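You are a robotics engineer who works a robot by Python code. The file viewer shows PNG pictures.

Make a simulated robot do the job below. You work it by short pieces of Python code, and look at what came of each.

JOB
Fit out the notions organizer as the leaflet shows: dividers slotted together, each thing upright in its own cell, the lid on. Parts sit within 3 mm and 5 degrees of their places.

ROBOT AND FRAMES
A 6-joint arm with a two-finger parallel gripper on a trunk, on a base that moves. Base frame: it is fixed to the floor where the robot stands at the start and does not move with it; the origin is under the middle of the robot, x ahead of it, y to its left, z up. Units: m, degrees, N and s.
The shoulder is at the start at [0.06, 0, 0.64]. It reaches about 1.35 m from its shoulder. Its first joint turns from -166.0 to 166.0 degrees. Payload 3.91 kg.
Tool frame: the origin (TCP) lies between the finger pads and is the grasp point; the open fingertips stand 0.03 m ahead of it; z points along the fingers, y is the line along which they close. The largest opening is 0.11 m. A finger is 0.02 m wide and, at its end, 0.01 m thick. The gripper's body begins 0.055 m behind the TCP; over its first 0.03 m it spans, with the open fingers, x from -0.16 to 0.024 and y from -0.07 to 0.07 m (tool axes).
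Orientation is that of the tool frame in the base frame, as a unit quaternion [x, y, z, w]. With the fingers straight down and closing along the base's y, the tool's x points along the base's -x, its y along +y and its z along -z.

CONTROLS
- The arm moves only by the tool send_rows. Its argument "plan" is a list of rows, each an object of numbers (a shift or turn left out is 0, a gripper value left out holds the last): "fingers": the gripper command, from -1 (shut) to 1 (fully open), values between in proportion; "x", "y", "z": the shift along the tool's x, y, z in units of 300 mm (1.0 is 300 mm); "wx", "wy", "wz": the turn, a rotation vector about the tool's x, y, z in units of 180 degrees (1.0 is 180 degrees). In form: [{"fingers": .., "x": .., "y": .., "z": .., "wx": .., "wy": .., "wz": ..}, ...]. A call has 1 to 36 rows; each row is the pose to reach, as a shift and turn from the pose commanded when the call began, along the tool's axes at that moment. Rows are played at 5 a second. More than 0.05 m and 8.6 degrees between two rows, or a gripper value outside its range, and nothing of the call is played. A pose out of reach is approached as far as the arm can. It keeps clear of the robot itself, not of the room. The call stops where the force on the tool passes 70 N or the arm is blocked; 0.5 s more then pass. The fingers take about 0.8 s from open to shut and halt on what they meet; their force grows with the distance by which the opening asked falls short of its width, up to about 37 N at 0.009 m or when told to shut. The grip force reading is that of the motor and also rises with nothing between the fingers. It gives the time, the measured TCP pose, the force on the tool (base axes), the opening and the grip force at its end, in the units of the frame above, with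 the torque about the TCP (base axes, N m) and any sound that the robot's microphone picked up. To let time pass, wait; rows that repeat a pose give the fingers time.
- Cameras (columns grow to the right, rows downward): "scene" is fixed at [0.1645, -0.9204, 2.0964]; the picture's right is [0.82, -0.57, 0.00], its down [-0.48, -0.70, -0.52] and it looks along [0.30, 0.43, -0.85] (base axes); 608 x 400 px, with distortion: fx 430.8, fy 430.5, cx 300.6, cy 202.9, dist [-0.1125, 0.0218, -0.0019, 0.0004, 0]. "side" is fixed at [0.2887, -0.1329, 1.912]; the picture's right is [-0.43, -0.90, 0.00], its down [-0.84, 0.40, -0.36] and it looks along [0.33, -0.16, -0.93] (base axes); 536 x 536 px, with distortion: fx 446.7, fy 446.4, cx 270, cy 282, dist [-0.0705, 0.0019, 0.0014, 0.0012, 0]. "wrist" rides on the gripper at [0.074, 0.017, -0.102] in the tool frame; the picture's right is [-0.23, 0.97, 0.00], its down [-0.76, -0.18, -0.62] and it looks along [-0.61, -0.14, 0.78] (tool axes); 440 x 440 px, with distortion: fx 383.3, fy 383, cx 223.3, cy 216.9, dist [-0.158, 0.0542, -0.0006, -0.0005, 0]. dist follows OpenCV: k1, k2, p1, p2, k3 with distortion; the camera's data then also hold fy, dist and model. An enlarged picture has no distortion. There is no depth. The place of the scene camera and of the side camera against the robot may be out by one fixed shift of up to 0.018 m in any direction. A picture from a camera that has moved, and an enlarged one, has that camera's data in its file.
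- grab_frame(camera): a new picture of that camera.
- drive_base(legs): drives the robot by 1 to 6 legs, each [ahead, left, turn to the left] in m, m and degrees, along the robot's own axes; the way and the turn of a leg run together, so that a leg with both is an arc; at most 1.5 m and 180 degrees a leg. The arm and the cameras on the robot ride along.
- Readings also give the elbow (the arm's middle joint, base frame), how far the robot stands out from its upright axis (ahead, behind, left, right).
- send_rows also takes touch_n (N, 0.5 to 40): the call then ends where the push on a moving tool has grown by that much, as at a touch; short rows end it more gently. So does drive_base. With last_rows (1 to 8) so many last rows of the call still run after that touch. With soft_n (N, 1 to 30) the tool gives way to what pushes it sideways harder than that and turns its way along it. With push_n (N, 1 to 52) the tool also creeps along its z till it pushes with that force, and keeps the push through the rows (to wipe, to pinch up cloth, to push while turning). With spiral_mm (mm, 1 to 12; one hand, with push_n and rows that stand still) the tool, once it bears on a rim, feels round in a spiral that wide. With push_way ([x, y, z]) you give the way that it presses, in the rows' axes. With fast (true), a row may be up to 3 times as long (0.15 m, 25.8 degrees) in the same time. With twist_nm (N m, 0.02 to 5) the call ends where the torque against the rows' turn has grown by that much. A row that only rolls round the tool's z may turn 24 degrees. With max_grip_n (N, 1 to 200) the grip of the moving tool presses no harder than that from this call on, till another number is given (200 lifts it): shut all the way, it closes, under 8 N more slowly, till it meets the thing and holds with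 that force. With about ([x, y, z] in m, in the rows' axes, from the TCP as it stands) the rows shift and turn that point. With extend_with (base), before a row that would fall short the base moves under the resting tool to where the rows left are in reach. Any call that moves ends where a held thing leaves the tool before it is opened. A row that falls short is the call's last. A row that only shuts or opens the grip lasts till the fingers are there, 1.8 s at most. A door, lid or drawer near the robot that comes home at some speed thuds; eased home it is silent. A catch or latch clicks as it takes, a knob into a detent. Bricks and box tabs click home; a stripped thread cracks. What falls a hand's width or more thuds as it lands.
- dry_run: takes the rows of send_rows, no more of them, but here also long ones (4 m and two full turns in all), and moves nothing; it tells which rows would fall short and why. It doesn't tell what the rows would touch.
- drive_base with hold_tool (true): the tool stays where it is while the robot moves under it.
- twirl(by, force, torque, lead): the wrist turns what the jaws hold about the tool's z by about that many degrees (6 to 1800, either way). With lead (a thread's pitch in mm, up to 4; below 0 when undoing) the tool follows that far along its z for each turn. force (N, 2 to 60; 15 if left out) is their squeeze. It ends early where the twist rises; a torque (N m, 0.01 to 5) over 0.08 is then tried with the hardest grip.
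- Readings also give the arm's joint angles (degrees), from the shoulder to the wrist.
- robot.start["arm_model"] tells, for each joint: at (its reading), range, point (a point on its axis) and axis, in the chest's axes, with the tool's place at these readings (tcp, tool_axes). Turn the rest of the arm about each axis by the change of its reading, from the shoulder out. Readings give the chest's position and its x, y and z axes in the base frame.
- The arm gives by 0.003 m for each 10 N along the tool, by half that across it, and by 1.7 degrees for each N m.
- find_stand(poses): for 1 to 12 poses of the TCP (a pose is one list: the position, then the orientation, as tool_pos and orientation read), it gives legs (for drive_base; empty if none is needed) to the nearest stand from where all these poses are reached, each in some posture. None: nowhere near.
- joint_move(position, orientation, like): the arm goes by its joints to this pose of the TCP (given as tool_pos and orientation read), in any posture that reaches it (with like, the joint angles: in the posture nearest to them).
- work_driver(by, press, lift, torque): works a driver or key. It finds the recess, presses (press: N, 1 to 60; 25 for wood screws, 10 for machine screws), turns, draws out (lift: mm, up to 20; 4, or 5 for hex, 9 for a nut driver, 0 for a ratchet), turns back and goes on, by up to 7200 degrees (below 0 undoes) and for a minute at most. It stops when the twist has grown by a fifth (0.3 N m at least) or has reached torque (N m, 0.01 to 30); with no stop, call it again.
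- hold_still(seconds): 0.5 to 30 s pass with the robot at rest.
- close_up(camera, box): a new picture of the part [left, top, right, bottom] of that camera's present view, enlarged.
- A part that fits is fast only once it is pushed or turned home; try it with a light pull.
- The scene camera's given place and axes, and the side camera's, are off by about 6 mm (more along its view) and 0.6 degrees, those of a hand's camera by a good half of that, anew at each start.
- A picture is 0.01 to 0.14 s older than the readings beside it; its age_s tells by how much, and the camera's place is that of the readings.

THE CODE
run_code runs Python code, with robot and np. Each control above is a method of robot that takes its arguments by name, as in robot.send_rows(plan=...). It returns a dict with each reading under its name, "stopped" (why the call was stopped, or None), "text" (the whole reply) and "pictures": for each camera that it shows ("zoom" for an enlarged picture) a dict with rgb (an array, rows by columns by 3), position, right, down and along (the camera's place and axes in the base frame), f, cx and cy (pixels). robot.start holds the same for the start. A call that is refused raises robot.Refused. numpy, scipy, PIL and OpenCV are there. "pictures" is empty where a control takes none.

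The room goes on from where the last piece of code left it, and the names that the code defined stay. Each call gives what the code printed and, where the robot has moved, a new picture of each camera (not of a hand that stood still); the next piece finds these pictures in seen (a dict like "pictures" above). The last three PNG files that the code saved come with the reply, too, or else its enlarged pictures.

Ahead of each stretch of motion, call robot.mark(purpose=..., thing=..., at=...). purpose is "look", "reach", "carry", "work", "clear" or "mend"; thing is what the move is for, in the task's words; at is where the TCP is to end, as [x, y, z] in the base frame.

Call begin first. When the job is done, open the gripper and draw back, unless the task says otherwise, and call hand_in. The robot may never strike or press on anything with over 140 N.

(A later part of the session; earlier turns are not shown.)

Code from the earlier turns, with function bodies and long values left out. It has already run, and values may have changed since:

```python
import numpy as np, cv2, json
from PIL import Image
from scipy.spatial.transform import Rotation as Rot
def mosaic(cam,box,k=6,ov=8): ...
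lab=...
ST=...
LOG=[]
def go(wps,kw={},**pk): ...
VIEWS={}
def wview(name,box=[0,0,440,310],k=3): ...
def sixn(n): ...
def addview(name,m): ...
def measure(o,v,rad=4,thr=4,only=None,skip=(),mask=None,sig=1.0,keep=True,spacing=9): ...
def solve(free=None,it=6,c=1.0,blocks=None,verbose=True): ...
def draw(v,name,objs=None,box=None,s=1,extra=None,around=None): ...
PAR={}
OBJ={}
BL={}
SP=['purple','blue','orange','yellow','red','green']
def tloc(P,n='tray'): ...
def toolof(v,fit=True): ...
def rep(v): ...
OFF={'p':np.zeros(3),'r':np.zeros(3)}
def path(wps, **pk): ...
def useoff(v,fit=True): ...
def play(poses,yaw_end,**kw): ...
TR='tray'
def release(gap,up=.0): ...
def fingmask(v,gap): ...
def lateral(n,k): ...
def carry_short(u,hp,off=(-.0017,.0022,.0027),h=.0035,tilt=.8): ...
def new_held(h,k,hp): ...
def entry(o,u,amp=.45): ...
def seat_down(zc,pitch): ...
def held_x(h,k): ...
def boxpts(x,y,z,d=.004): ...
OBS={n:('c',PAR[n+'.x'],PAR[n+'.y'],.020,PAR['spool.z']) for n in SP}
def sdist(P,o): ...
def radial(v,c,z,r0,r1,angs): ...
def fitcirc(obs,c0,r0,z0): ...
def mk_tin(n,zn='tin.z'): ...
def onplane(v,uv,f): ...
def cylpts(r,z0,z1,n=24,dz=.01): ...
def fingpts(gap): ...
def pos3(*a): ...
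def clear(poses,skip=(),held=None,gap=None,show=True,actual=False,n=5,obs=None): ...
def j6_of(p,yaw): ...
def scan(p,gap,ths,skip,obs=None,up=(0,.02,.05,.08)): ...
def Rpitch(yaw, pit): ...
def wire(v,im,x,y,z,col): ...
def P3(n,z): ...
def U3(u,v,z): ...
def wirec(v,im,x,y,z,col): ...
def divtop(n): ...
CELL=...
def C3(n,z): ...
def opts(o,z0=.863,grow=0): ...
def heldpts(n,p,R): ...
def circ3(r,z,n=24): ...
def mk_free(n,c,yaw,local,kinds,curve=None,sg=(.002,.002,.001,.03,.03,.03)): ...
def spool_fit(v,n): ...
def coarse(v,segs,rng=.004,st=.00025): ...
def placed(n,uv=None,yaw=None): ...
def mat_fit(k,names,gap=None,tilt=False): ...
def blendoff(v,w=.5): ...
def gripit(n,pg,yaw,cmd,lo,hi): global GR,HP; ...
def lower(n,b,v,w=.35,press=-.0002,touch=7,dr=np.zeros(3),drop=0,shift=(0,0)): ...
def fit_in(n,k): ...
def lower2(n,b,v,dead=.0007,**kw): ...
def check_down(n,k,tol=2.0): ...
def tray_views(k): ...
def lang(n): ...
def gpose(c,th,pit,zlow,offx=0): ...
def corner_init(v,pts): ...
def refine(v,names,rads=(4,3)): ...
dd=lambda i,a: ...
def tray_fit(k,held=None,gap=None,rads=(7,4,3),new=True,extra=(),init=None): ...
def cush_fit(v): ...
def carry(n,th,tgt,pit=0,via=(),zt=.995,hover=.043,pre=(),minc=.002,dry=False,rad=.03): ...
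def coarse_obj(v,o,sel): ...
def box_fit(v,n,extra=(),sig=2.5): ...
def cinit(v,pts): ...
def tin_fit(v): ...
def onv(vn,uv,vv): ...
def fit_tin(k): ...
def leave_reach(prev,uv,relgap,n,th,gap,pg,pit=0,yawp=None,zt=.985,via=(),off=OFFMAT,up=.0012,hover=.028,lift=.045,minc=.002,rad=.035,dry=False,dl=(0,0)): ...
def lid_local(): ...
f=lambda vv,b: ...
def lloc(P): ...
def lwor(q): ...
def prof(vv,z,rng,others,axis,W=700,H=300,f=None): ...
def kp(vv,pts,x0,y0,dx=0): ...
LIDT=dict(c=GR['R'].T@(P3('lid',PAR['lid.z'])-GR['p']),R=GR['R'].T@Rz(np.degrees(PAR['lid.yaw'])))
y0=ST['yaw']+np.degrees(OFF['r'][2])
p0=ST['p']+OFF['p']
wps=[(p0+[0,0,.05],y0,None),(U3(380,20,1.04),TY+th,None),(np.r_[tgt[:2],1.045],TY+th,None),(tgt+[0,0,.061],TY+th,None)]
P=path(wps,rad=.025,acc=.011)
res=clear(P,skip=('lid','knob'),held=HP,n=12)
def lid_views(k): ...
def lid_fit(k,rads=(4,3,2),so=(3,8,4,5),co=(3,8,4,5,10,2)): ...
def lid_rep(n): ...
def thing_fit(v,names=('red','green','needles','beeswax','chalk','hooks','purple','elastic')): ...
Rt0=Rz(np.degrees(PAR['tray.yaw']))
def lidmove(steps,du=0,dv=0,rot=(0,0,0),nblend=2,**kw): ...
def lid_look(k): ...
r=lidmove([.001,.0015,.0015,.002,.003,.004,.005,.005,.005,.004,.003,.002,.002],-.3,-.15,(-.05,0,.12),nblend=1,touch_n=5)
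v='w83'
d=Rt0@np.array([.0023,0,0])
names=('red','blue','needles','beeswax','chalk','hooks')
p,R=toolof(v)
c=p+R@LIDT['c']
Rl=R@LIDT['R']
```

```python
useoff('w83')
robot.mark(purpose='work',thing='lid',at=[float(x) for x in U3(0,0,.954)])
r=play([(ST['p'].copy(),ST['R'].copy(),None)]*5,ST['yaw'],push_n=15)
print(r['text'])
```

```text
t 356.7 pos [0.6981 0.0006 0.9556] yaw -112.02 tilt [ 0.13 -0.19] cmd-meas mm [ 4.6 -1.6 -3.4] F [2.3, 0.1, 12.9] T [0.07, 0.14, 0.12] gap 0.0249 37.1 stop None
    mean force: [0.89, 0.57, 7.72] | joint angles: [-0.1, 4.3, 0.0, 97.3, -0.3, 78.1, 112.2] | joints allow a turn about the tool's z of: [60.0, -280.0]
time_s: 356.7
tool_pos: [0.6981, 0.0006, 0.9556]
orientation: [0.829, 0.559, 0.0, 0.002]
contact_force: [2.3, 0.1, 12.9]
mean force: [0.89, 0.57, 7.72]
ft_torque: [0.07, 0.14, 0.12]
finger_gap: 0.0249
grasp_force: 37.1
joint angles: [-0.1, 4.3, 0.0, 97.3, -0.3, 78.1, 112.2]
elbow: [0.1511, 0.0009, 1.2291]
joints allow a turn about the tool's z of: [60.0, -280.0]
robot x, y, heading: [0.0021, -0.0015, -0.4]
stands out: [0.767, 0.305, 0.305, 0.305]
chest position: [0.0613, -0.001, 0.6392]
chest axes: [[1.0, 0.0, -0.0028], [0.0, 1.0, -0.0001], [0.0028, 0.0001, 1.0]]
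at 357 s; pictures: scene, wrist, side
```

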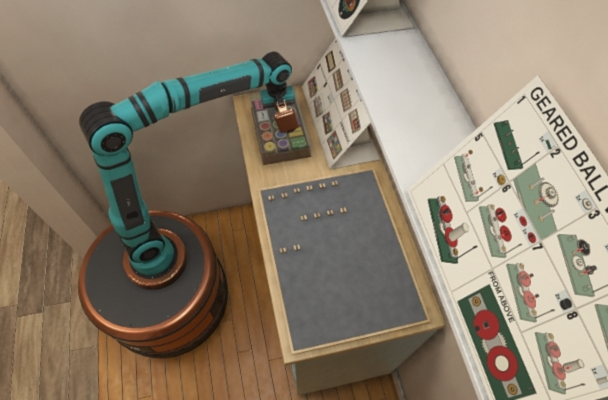

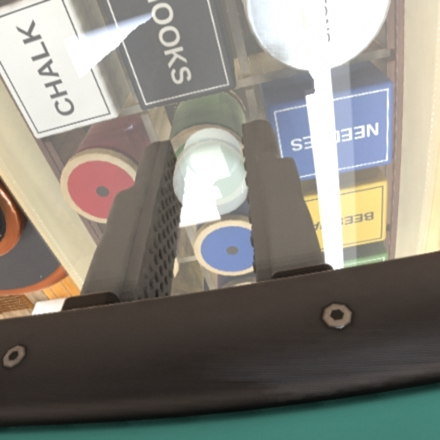

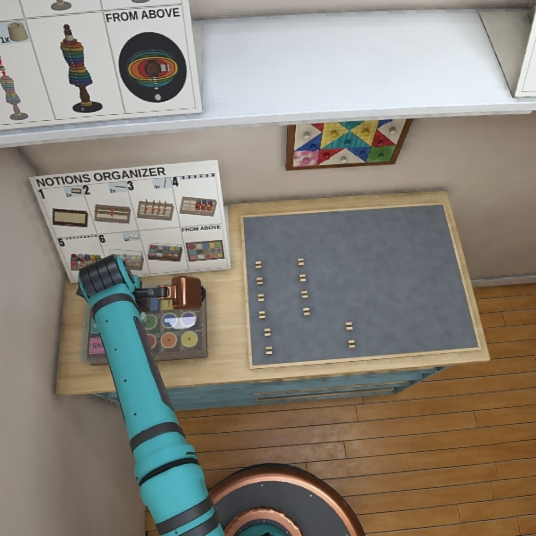

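```python
print({k:round(float(PAR[k]),5) for k in PAR if k.startswith(TR+'.') or k.startswith('tray') or k.startswith('tr.') or 'plate' in k or 'table' in k or 'floor' in k})
print(TR, [k for k in PAR if '.' in k and not k.split('.')[0] in OBS and '@' not in k][:80])
v='w84'; m=wview(v); addview(v,m); fingmask(v,.0262)
p83,R83=toolof('w83'); p,R=toolof(v); d=p83-p
for j in range(3): PAR[v+'_%d'%j]=d[j]
for rad in(5,4,3):
    for n_ in names: measure(n_,v,rad=rad,thr=3)
    solve(free=[v+'_%d'%j for j in(0,1,2,3,4,5)],verbose=False)
rep(v); p,R=toolof(v); c=p+R@LIDT['c']; Rl=R@LIDT['R']
print(' lid by wrist: top',(tloc(c)*1e3).round(2),'rot',Rot.from_matrix(Rt0.T@Rl).as_rotvec(degrees=True).round(2))
lid_views(84)
im=Image.fromarray(VIEWS['c84']['rgb']); im.crop((120,400,480,545)).resize((1440,580),Image.LANCZOS).save('a.png')
im=Image.fromarray(VIEWS['s84']['rgb']); im.crop((560,480,930,640)).resize((1480,640),Image.LANCZOS).save('b.png')
```

```text
{'tray.x': 0.70032, 'tray.y': 0.00068, 'tray.yaw': -1.94683}
tray ['spool.z', 'spool.r', 'spool.rh', 'mat.x', 'mat.y', 'mat.yaw', 'mat.z', 'mat.w', 'mat.h', 'box.z', 'lab.w', 'lab.h', 'div.z', 'div.t', 'div.sw', 'div.LL', 'div.LS', 'div.H', 'div.s0', 'div.s1', 'div.s2', 'div.s3', 'L1.x', 'L1.y', 'L1.yaw', 'L2.x', 'L2.y', 'L2.yaw', 'S1.x', 'S1.y', 'S1.yaw', 'S2.x', 'S2.y', 'S2.yaw', 'S3.x', 'S3.y', 'S3.yaw', 'S4.x', 'S4.y', 'S4.yaw', 'T.z', 'T.A', 'T.B', 'T.a', 'T.b', 'T.gd', 'T.gw', 'T.zf', 'T.v0', 'T.v1', 'T.u0', 'T.u1', 'T.u2', 'T.u3', 'fing.z', 'fing.w', 'fing.o', 'div.sw2', 'div.ss', 'T.seam', 'spool.z2', 'box.z2']
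w84 cam in tool [ 0.0767  0.0194 -0.1006] [-27.5611 -34.5606  98.687 ]
w84 tool [0.7002 0.0013 0.9554] yaw -111.91 tilt [ 0.17 -0.24] | act-cmd [-2.48  2.32  3.19] [-0.13 -0.28  0.12] | read-act [-2.1 -0.7  0.2] [ 0.05  0.05 -0.11] | fit [-1.1  -1.03  1.2   1.44 -0.86 -0.49]
 lid by wrist: top [  0.05  -0.23 928.39] rot [ 0.25 -0.04 -0.29]
at 357 s; pictures: a.png, b.png
```

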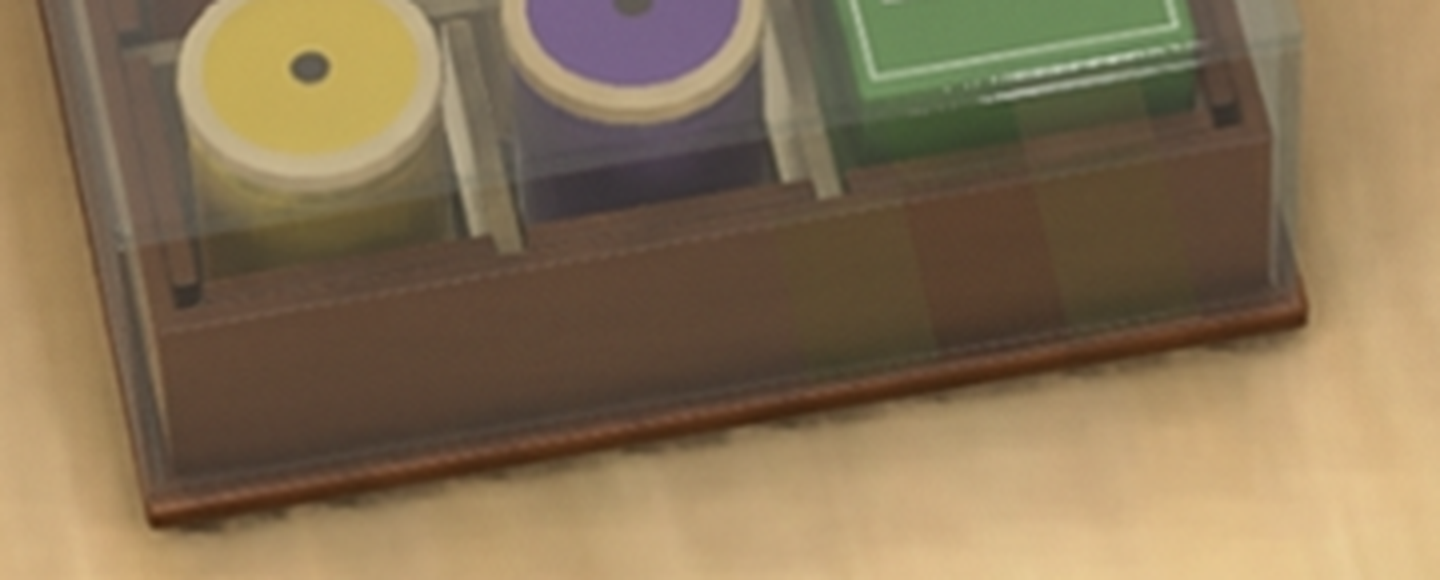

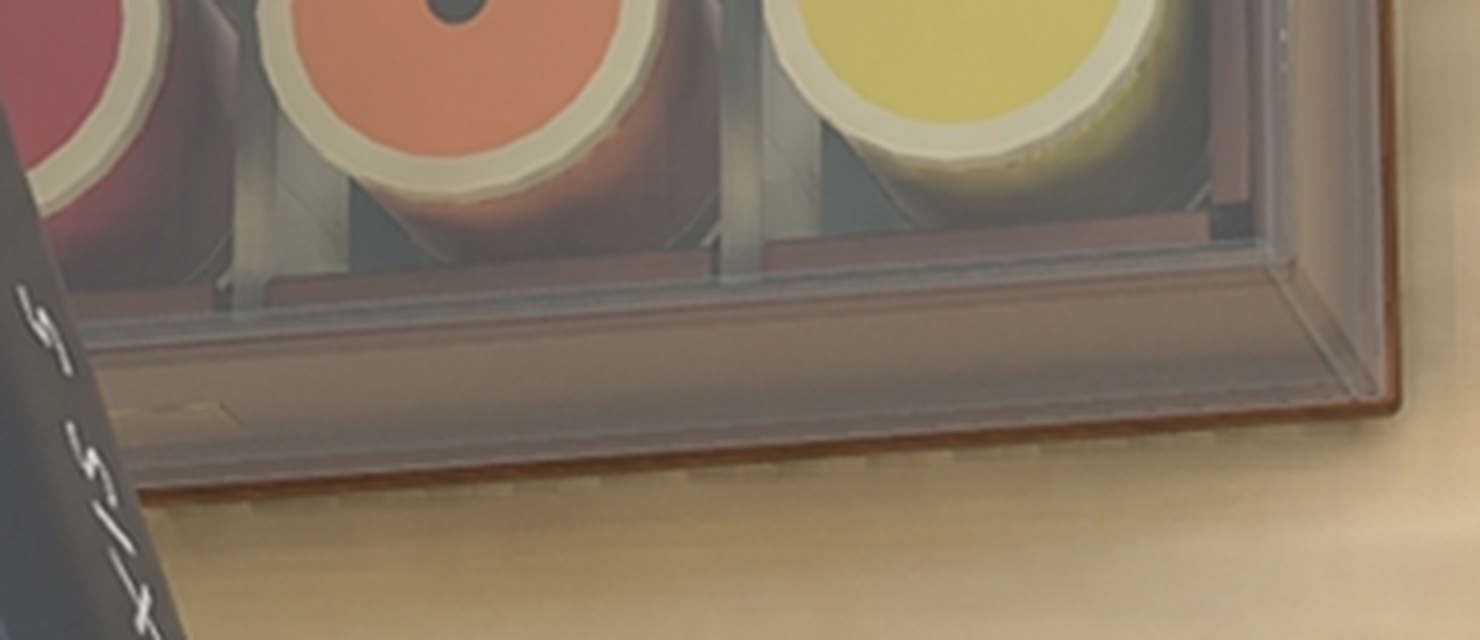

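```python
print({k:round(float(PAR[k]),5) for k in ['mat.z','T.z','T.zf','T.A','T.B','div.H','div.z','spool.z','spool.z2','box.z','box.z2']})
for l in LOG:
    pass
import re
idx=[i for i,l in enumerate(LOG) if l[1]['contact_force'][2]>7]
for i in idx[:8]:
    for j in (i,i+1):
        if j<len(LOG): print(j,LOG[j][0]['p'].round(4),LOG[j][1]['tool_pos'],LOG[j][1]['contact_force'],LOG[j][1]['finger_gap'])
```

```text
{'mat.z': 0.86294, 'T.z': 0.89854, 'T.zf': 0.86278, 'T.A': 0.13794, 'T.B': 0.08389, 'div.H': 0.03178, 'div.z': 0.89409, 'spool.z': 0.91703, 'spool.z2': 0.91695, 'box.z': 0.91272, 'box.z2': 0.91277}
8 [ 0.718  -0.0102  0.8937] [0.7156, -0.0093, 0.9003] [-1.5, 0.8, 7.5] 0.0032
9 [ 0.718  -0.0102  0.8957] [0.7159, -0.0084, 0.8982] [-0.6, 0.2, 0.6] 0.0201
146 [ 0.7027 -0.001   0.9522] [0.6981, 0.0006, 0.9556] [2.3, 0.1, 12.9] 0.0249
at 357 s; pictures: none, as the robot has not moved
```

```python
r=play([(ST['p'].copy(),ST['R'].copy(),None)]*5,ST['yaw'],push_n=28)
print(r['text'])
v='w85'; m=wview(v); addview(v,m); fingmask(v,.0262)
p83,R83=toolof('w84'); p,R=toolof(v); d=p83-p
for j in range(3): PAR[v+'_%d'%j]=d[j]
for rad in(5,4,3):
    for n_ in names: measure(n_,v,rad=rad,thr=3)
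    solve(free=[v+'_%d'%j for j in(0,1,2,3,4,5)],verbose=False)
rep(v); p,R=toolof(v); c=p+R@LIDT['c']; Rl=R@LIDT['R']
print(' lid by wrist: top',(tloc(c)*1e3).round(2),'rot',Rot.from_matrix(Rt0.T@Rl).as_rotvec(degrees=True).round(2))
```

```text
t 357.9 pos [0.6981 0.0006 0.9555] yaw -112.02 tilt [ 0.29 -0.22] cmd-meas mm [ 4.6 -1.6 -3.3] F [-0.1, 2.4, 23.8] T [0.03, -0.01, 0.03] gap 0.0249 37.2 stop None
    mean force: [-0.7, 1.12, 20.32] | joint angles: [-0.1, 4.4, 0.0, 97.3, -0.3, 78.0, 112.2] | joints allow a turn about the tool's z of: [60.0, -280.0]
time_s: 357.9
tool_pos: [0.6981, 0.0006, 0.9555]
orientation: [0.829, 0.559, 0.001, 0.003]
contact_force: [-0.1, 2.4, 23.8]
mean force: [-0.7, 1.12, 20.32]
ft_torque: [0.03, -0.01, 0.03]
finger_gap: 0.0249
grasp_force: 37.2
joint angles: [-0.1, 4.4, 0.0, 97.3, -0.3, 78.0, 112.2]
elbow: [0.1563, 0.001, 1.2256]
joints allow a turn about the tool's z of: [60.0, -280.0]
robot x, y, heading: [0.0021, -0.0015, -0.4]
stands out: [0.767, 0.305, 0.305, 0.305]
chest position: [0.0606, 0.0006, 0.639]
chest axes: [[1.0, 0.0001, -0.0018], [-0.0001, 1.0, -0.0002], [0.0018, 0.0002, 1.0]]
w85 cam in tool [ 0.0742  0.0197 -0.102 ] [-27.4524 -34.5514  98.7154]
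w85 tool [0.7002 0.0013 0.9554] yaw -111.90 tilt [ 0.29 -0.23] | act-cmd [-2.52  2.29  3.13] [-0.12 -0.39  0.13] | read-act [-2.1 -0.7  0.1] [ 0.01 -0.   -0.12] | fit [-0.46  1.34 -0.18  0.49 -0.22  0.32]
 lid by wrist: top [  0.08  -0.21 928.33] rot [ 0.35  0.01 -0.28]
at 358 s; pictures: scene, wrist, side, 1597_zoom.png, 1598_zoom.png, 1599_zoom.png
```

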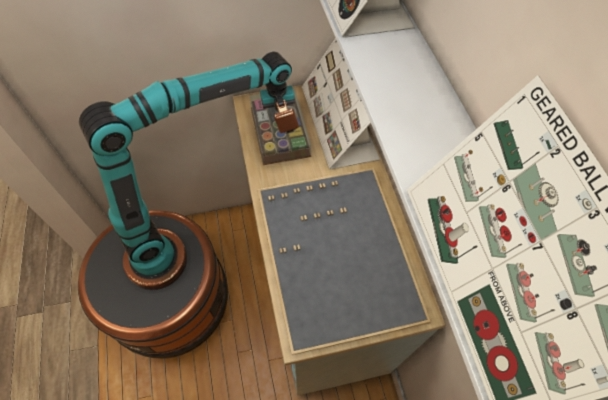

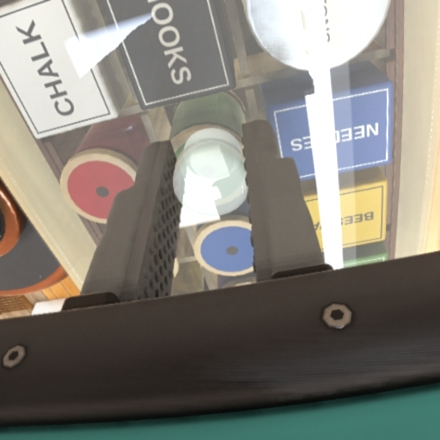

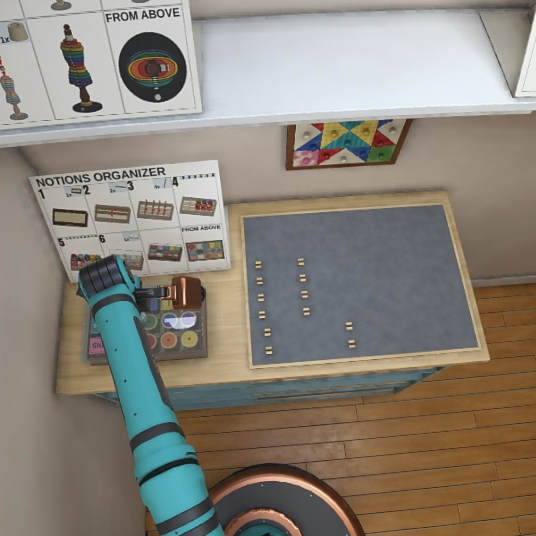

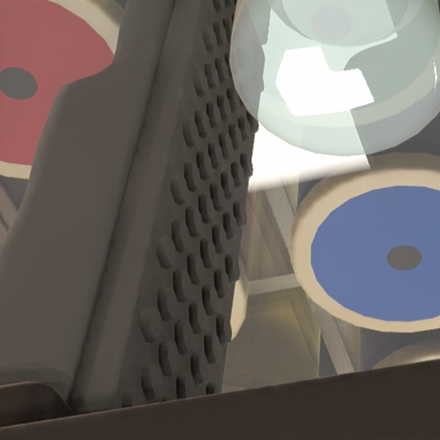

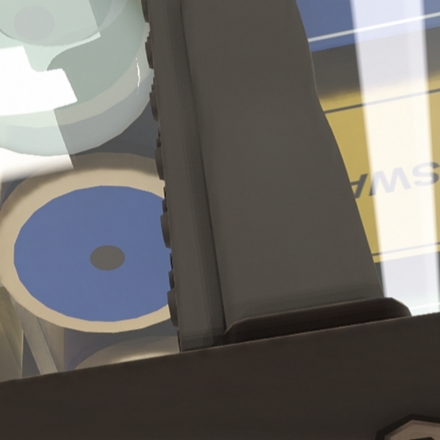

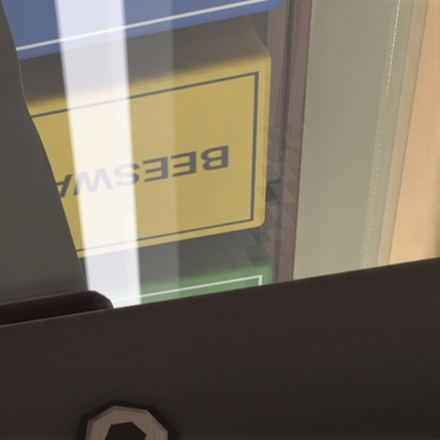

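```python
fin=U3(330,-70,1.12)
robot.mark(purpose='clear',thing='lid',at=[float(x) for x in fin])
pk=ST['p'].copy()
r=play([(pk+[0,0,.004],ST['R'],None),(pk+[0,0,.007],ST['R'],None)],ST['yaw'])
assert -3.5<r['contact_force'][2]<7
ST['p']=pk.copy()   # the command is back at about the height of first touch
OBS['lid']=('b',PAR['tray.x'],PAR['tray.y'],PAR['tray.yaw'],.1415,.0874,.9284); OBS['knob']=('c',PAR['tray.x'],PAR['tray.y'],.0131,.953)
r=play(release(.05,.0005),ST['yaw'])
y0=ST['yaw']+np.degrees(OFF['r'][2]); p0=ST['p']+OFF['p']
wps=[(p0+[0,0,.075],y0,None),(fin,y0,.11)]
P=path(wps,rad=.03); print(len(P)); res=clear(P,n=5)
assert res[0][1][0]>.003
r=go(wps,rad=.03)
```

```text
t 358.6 pos [0.6981 0.0006 0.9555] yaw -112.02 tilt [ 0.29 -0.22] cmd-meas mm [ 4.6 -1.6  3.7] F [-2.3, 2.5, 10.0] T [0.0, -0.16, 0.18] gap 0.0249 37.2 stop None
    joint angles: [-0.1, 4.3, 0.0, 97.3, -0.3, 78.0, 112.2] | joints allow a turn about the tool's z of: [60.0, -280.0]
Traceback (most recent call last):
  File "code169", line 5, in <module>
    assert -3.5<r['contact_force'][2]<7
           ^^^^^^^^^^^^^^^^^^^^^^^^^^^^
AssertionError
at 359 s; pictures: scene, wrist, side
```

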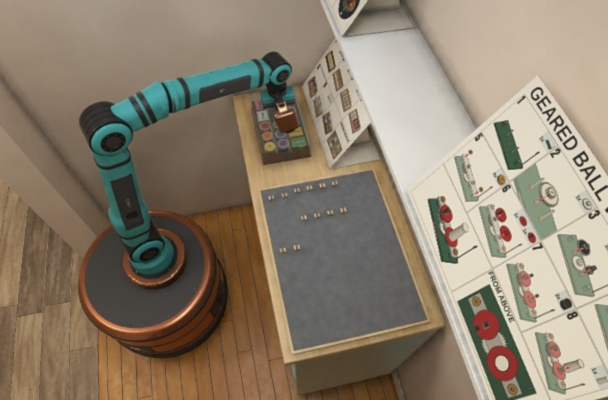

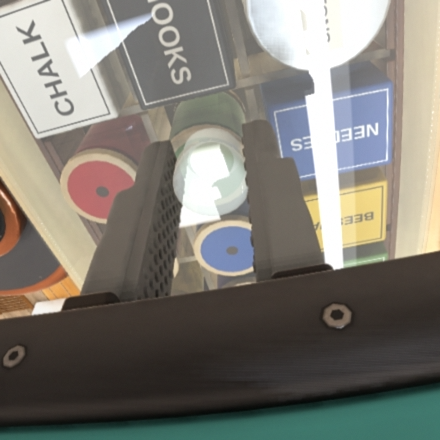

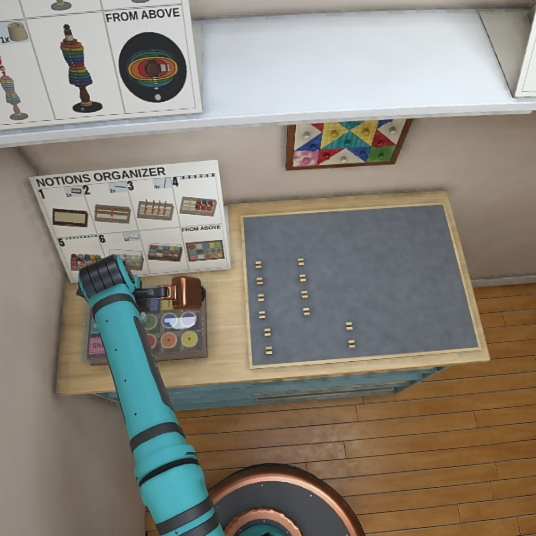

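```python
OBS['lid']=('b',PAR['tray.x'],PAR['tray.y'],PAR['tray.yaw'],.1415,.0874,.9284); OBS['knob']=('c',PAR['tray.x'],PAR['tray.y'],.0131,.953)
ST['p']=pk-[0,0,.0045]    # the command is about this far below the height of first touch
r=play([(pk-[0,0,.0005],ST['R'],None),(pk.copy(),ST['R'],.05)],ST['yaw'])
assert r['finger_gap']>.04 and r['stopped'] is None
y0=ST['yaw']+np.degrees(OFF['r'][2]); p0=ST['p']+OFF['p']
wps=[(p0+[0,0,.075],y0,None),(fin,y0,.11)]
P=path(wps,rad=.03); print(len(P)); res=clear(P,n=5)
assert res[0][1][0]>.003
r=go(wps,rad=.03)
```

```text
t 359.8 pos [0.698  0.0004 0.9552] yaw -112.02 tilt [ 0.29 -0.22] cmd-meas mm [ 4.7 -1.4 -3. ] F [-0.5, -0.8, 0.2] T [0.02, -0.01, -0.04] gap 0.0497 0.1 stop None
    joint angles: [-0.1, 4.2, 0.0, 97.4, -0.3, 78.0, 112.2] | joints allow a turn about the tool's z of: [60.0, -280.0]
12
clearance mm: [('knob', 11.5, 0), ('lid', 15.9, 0), ('red', 27.4, 0), ('green', 27.4, 0), ('tin', 30.4, 0)]
t 362.8 pos [ 0.5135 -0.2826  1.1212] yaw -111.86 tilt [0.06 0.32] cmd-meas mm [ 3.  -0.4 -4.4] F [0.0, 0.4, 0.1] T [-0.01, -0.03, -0.03] gap 0.1098 0.1 stop None
    joint angles: [32.1, -5.4, 0.0, 90.5, 0.3, 94.9, 79.8] | joints allow a turn about the tool's z of: [90.0, -250.0]
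at 363 s; pictures: scene, wrist, side
```

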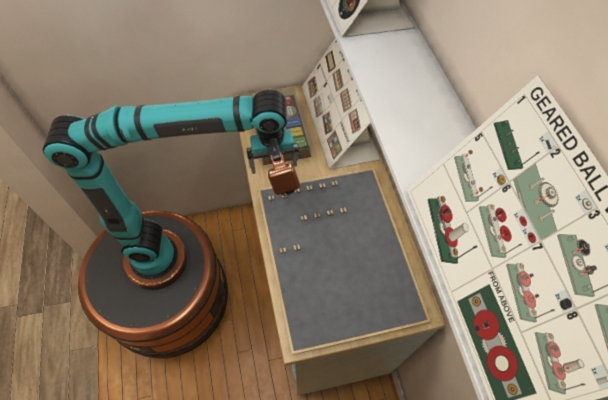

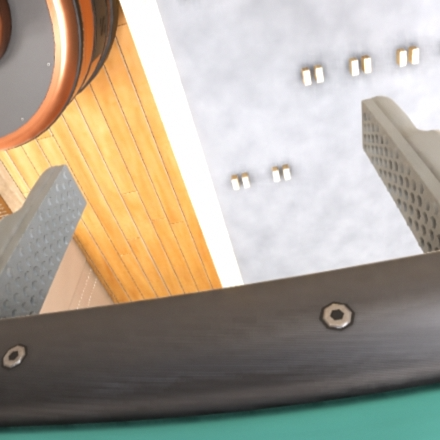

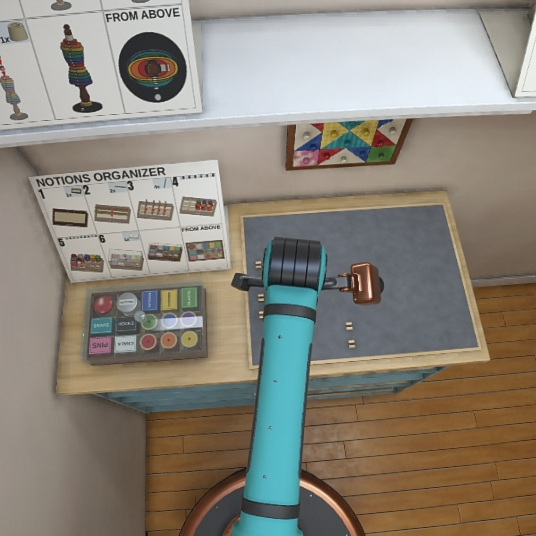

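```python
addview('s86',mosaic('side',[70,272,216,372],6))
mk_free('L86',U3(0,0,.928),np.degrees(PAR['tray.yaw']),lid_local(),OBJ['lid']['kinds'],sg=(.002,.002,.0003,.002,.002,.01))
for rad in (3,2):
    measure('L86','s86',rad=rad,thr=.8,only=[2,3,8,10]); solve(free=sixn('L86f'),verbose=False)
lid_rep('L86')
things=[n_ for n_ in OBS if n_ in CELL]
for n_ in things:
    if n_ in SP or n_ in lab:
        x0,y0_=PAR[n_+'.x'],PAR[n_+'.y']
        for key in [key for key in BL if key[0]==n_]: BL.pop(key)
        for rad in(3,2):
            measure(n_,'s86',rad=rad,thr=3); solve(free=[n_+'.x',n_+'.y']+([] if n_ in SP else [n_+'.yaw']),verbose=False)
        q=tloc(np.array([[PAR[n_+'.x'],PAR[n_+'.y'],0]]))[0][:2]*1e3
        print(n_,'off cell centre mm',(q-CELL[n_]).round(1),'moved',round(np.hypot(PAR[n_+'.x']-x0,PAR[n_+'.y']-y0_)*1e3,2),'' if n_ in SP else 'yaw %.2f'%np.degrees(PAR[n_+'.yaw']-PAR['tray.yaw']))
Image.fromarray(VIEWS['s86']['rgb']).resize((int(VIEWS['s86']['rgb'].shape[1]*1.5),int(VIEWS['s86']['rgb'].shape[0]*1.5)),Image.LANCZOS).save('a.png')
m=mosaic('side',[28,155,235,285],6); Image.fromarray(m['rgb']).save('b.png')
draw('s86','c.png',objs=['L86'],s=1.5)
```

```text
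L86 top centre [  0.2   -0.6  928.24] rot (tray axes) deg [ 0.04  0.03 -0.19]
 bottom corners FL,FR,BR,BL err [[-0.12, -0.09], [-0.12, -1.02], [0.45, -1.02], [0.45, -0.09]] z [863.8 863.7 863.8 863.9] centre [  0.16  -0.55 863.82]
purple off cell centre mm [-1. -0.] moved 0.07 
blue off cell centre mm [ 1.9 -0.3] moved 0.07 
orange off cell centre mm [ 0.7 -0.3] moved 0.07 
yellow off cell centre mm [ 1.1 -0.6] moved 0.07 
red off cell centre mm [ 0.7 -0.3] moved 0.1 
green off cell centre mm [ 1.9 -0.2] moved 0.09 
snaps off cell centre mm [0.1 0.3] moved 0.08 yaw -0.30
pins off cell centre mm [-0.1 -0. ] moved 0.11 yaw 0.20
beeswax off cell centre mm [ 0.1 -1. ] moved 0.05 yaw 90.04
needles off cell centre mm [0.8 0.7] moved 0.11 yaw 89.85
hooks off cell centre mm [0.1 0.1] moved 0.09 yaw -0.18
elastic off cell centre mm [0.6 0.9] moved 0.08 yaw 89.89
chalk off cell centre mm [-0.2 -0.4] moved 0.09 yaw -0.35
at 363 s; pictures: a.png, b.png, c.png
```

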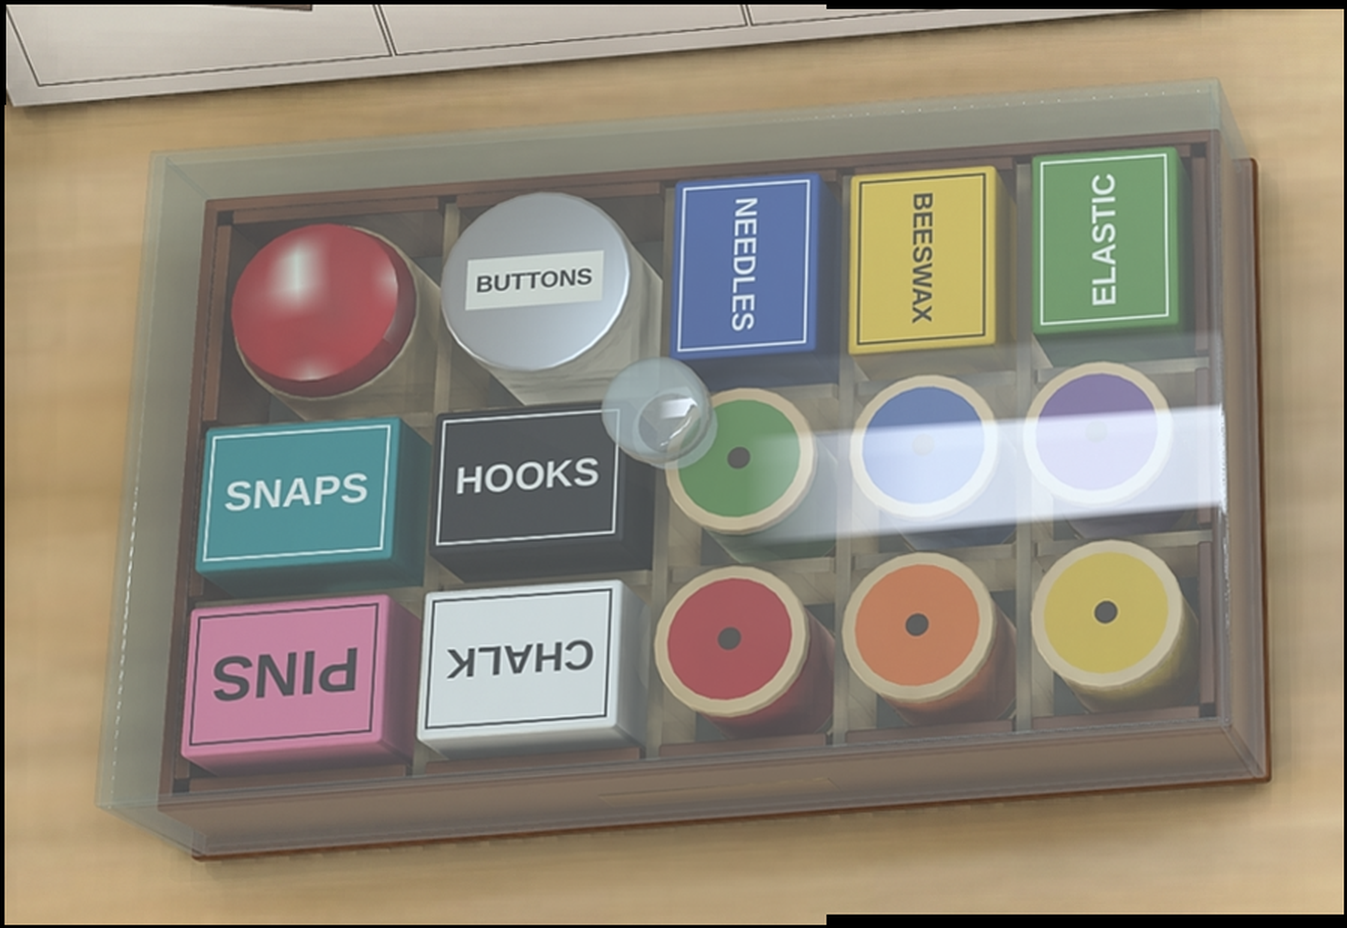

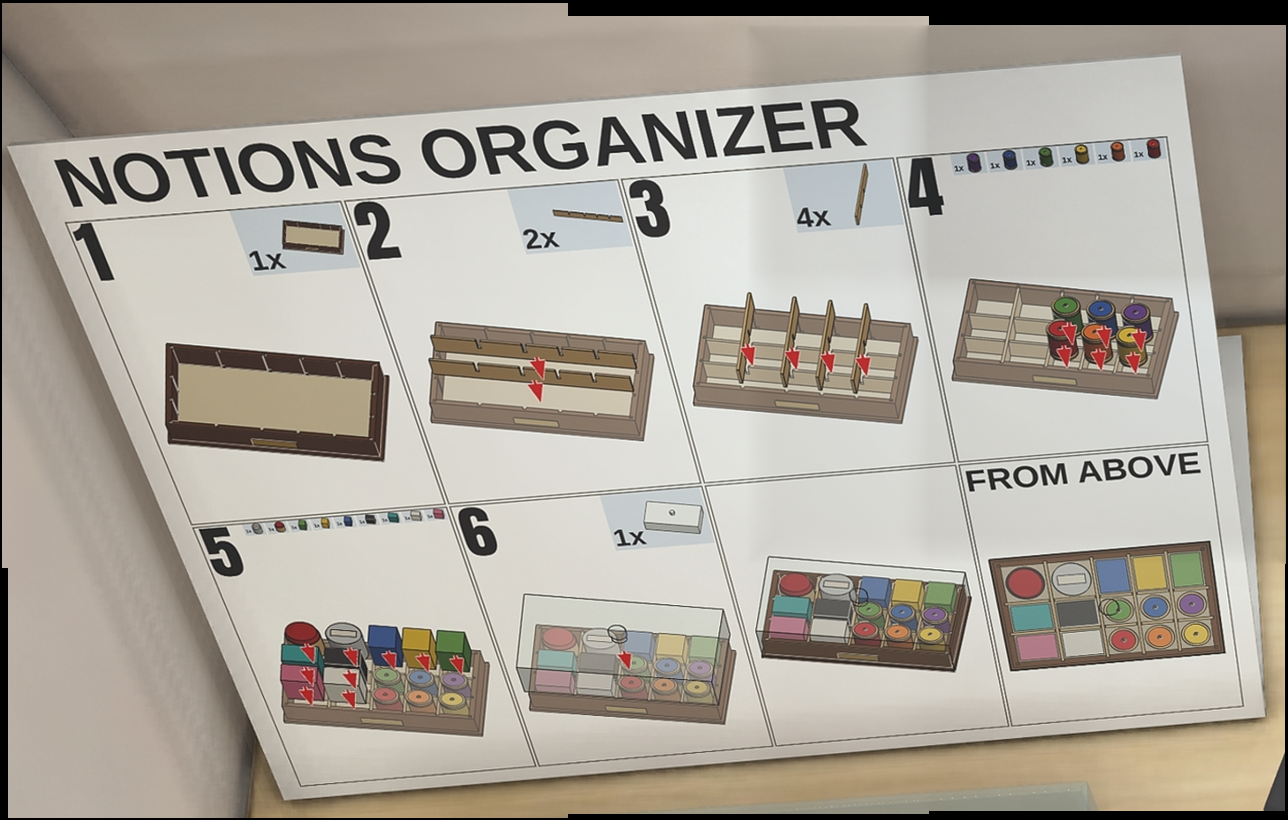

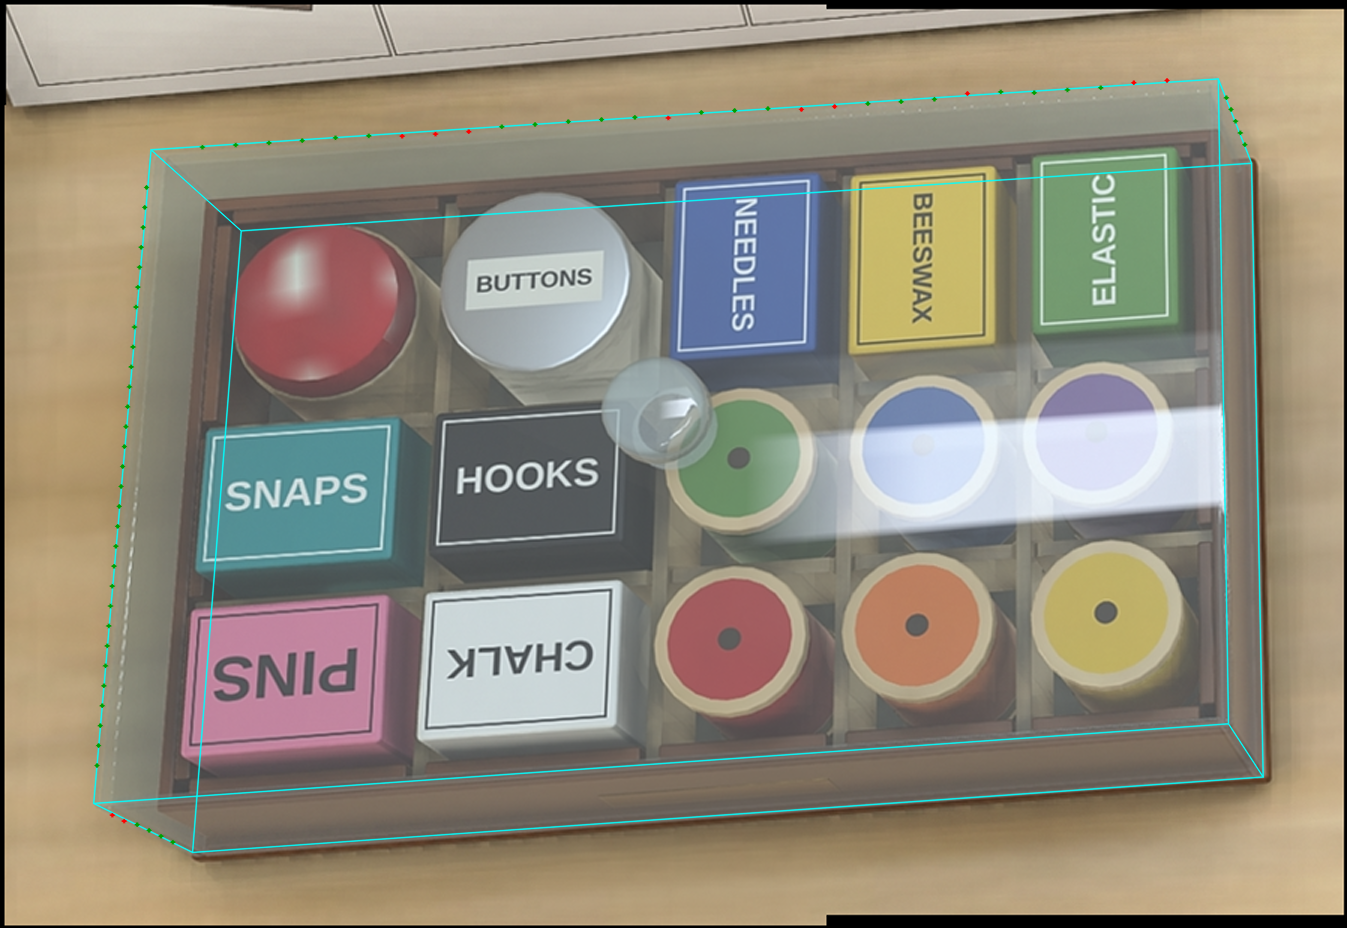

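Request:
hand_in()

```text
Handed in.
```

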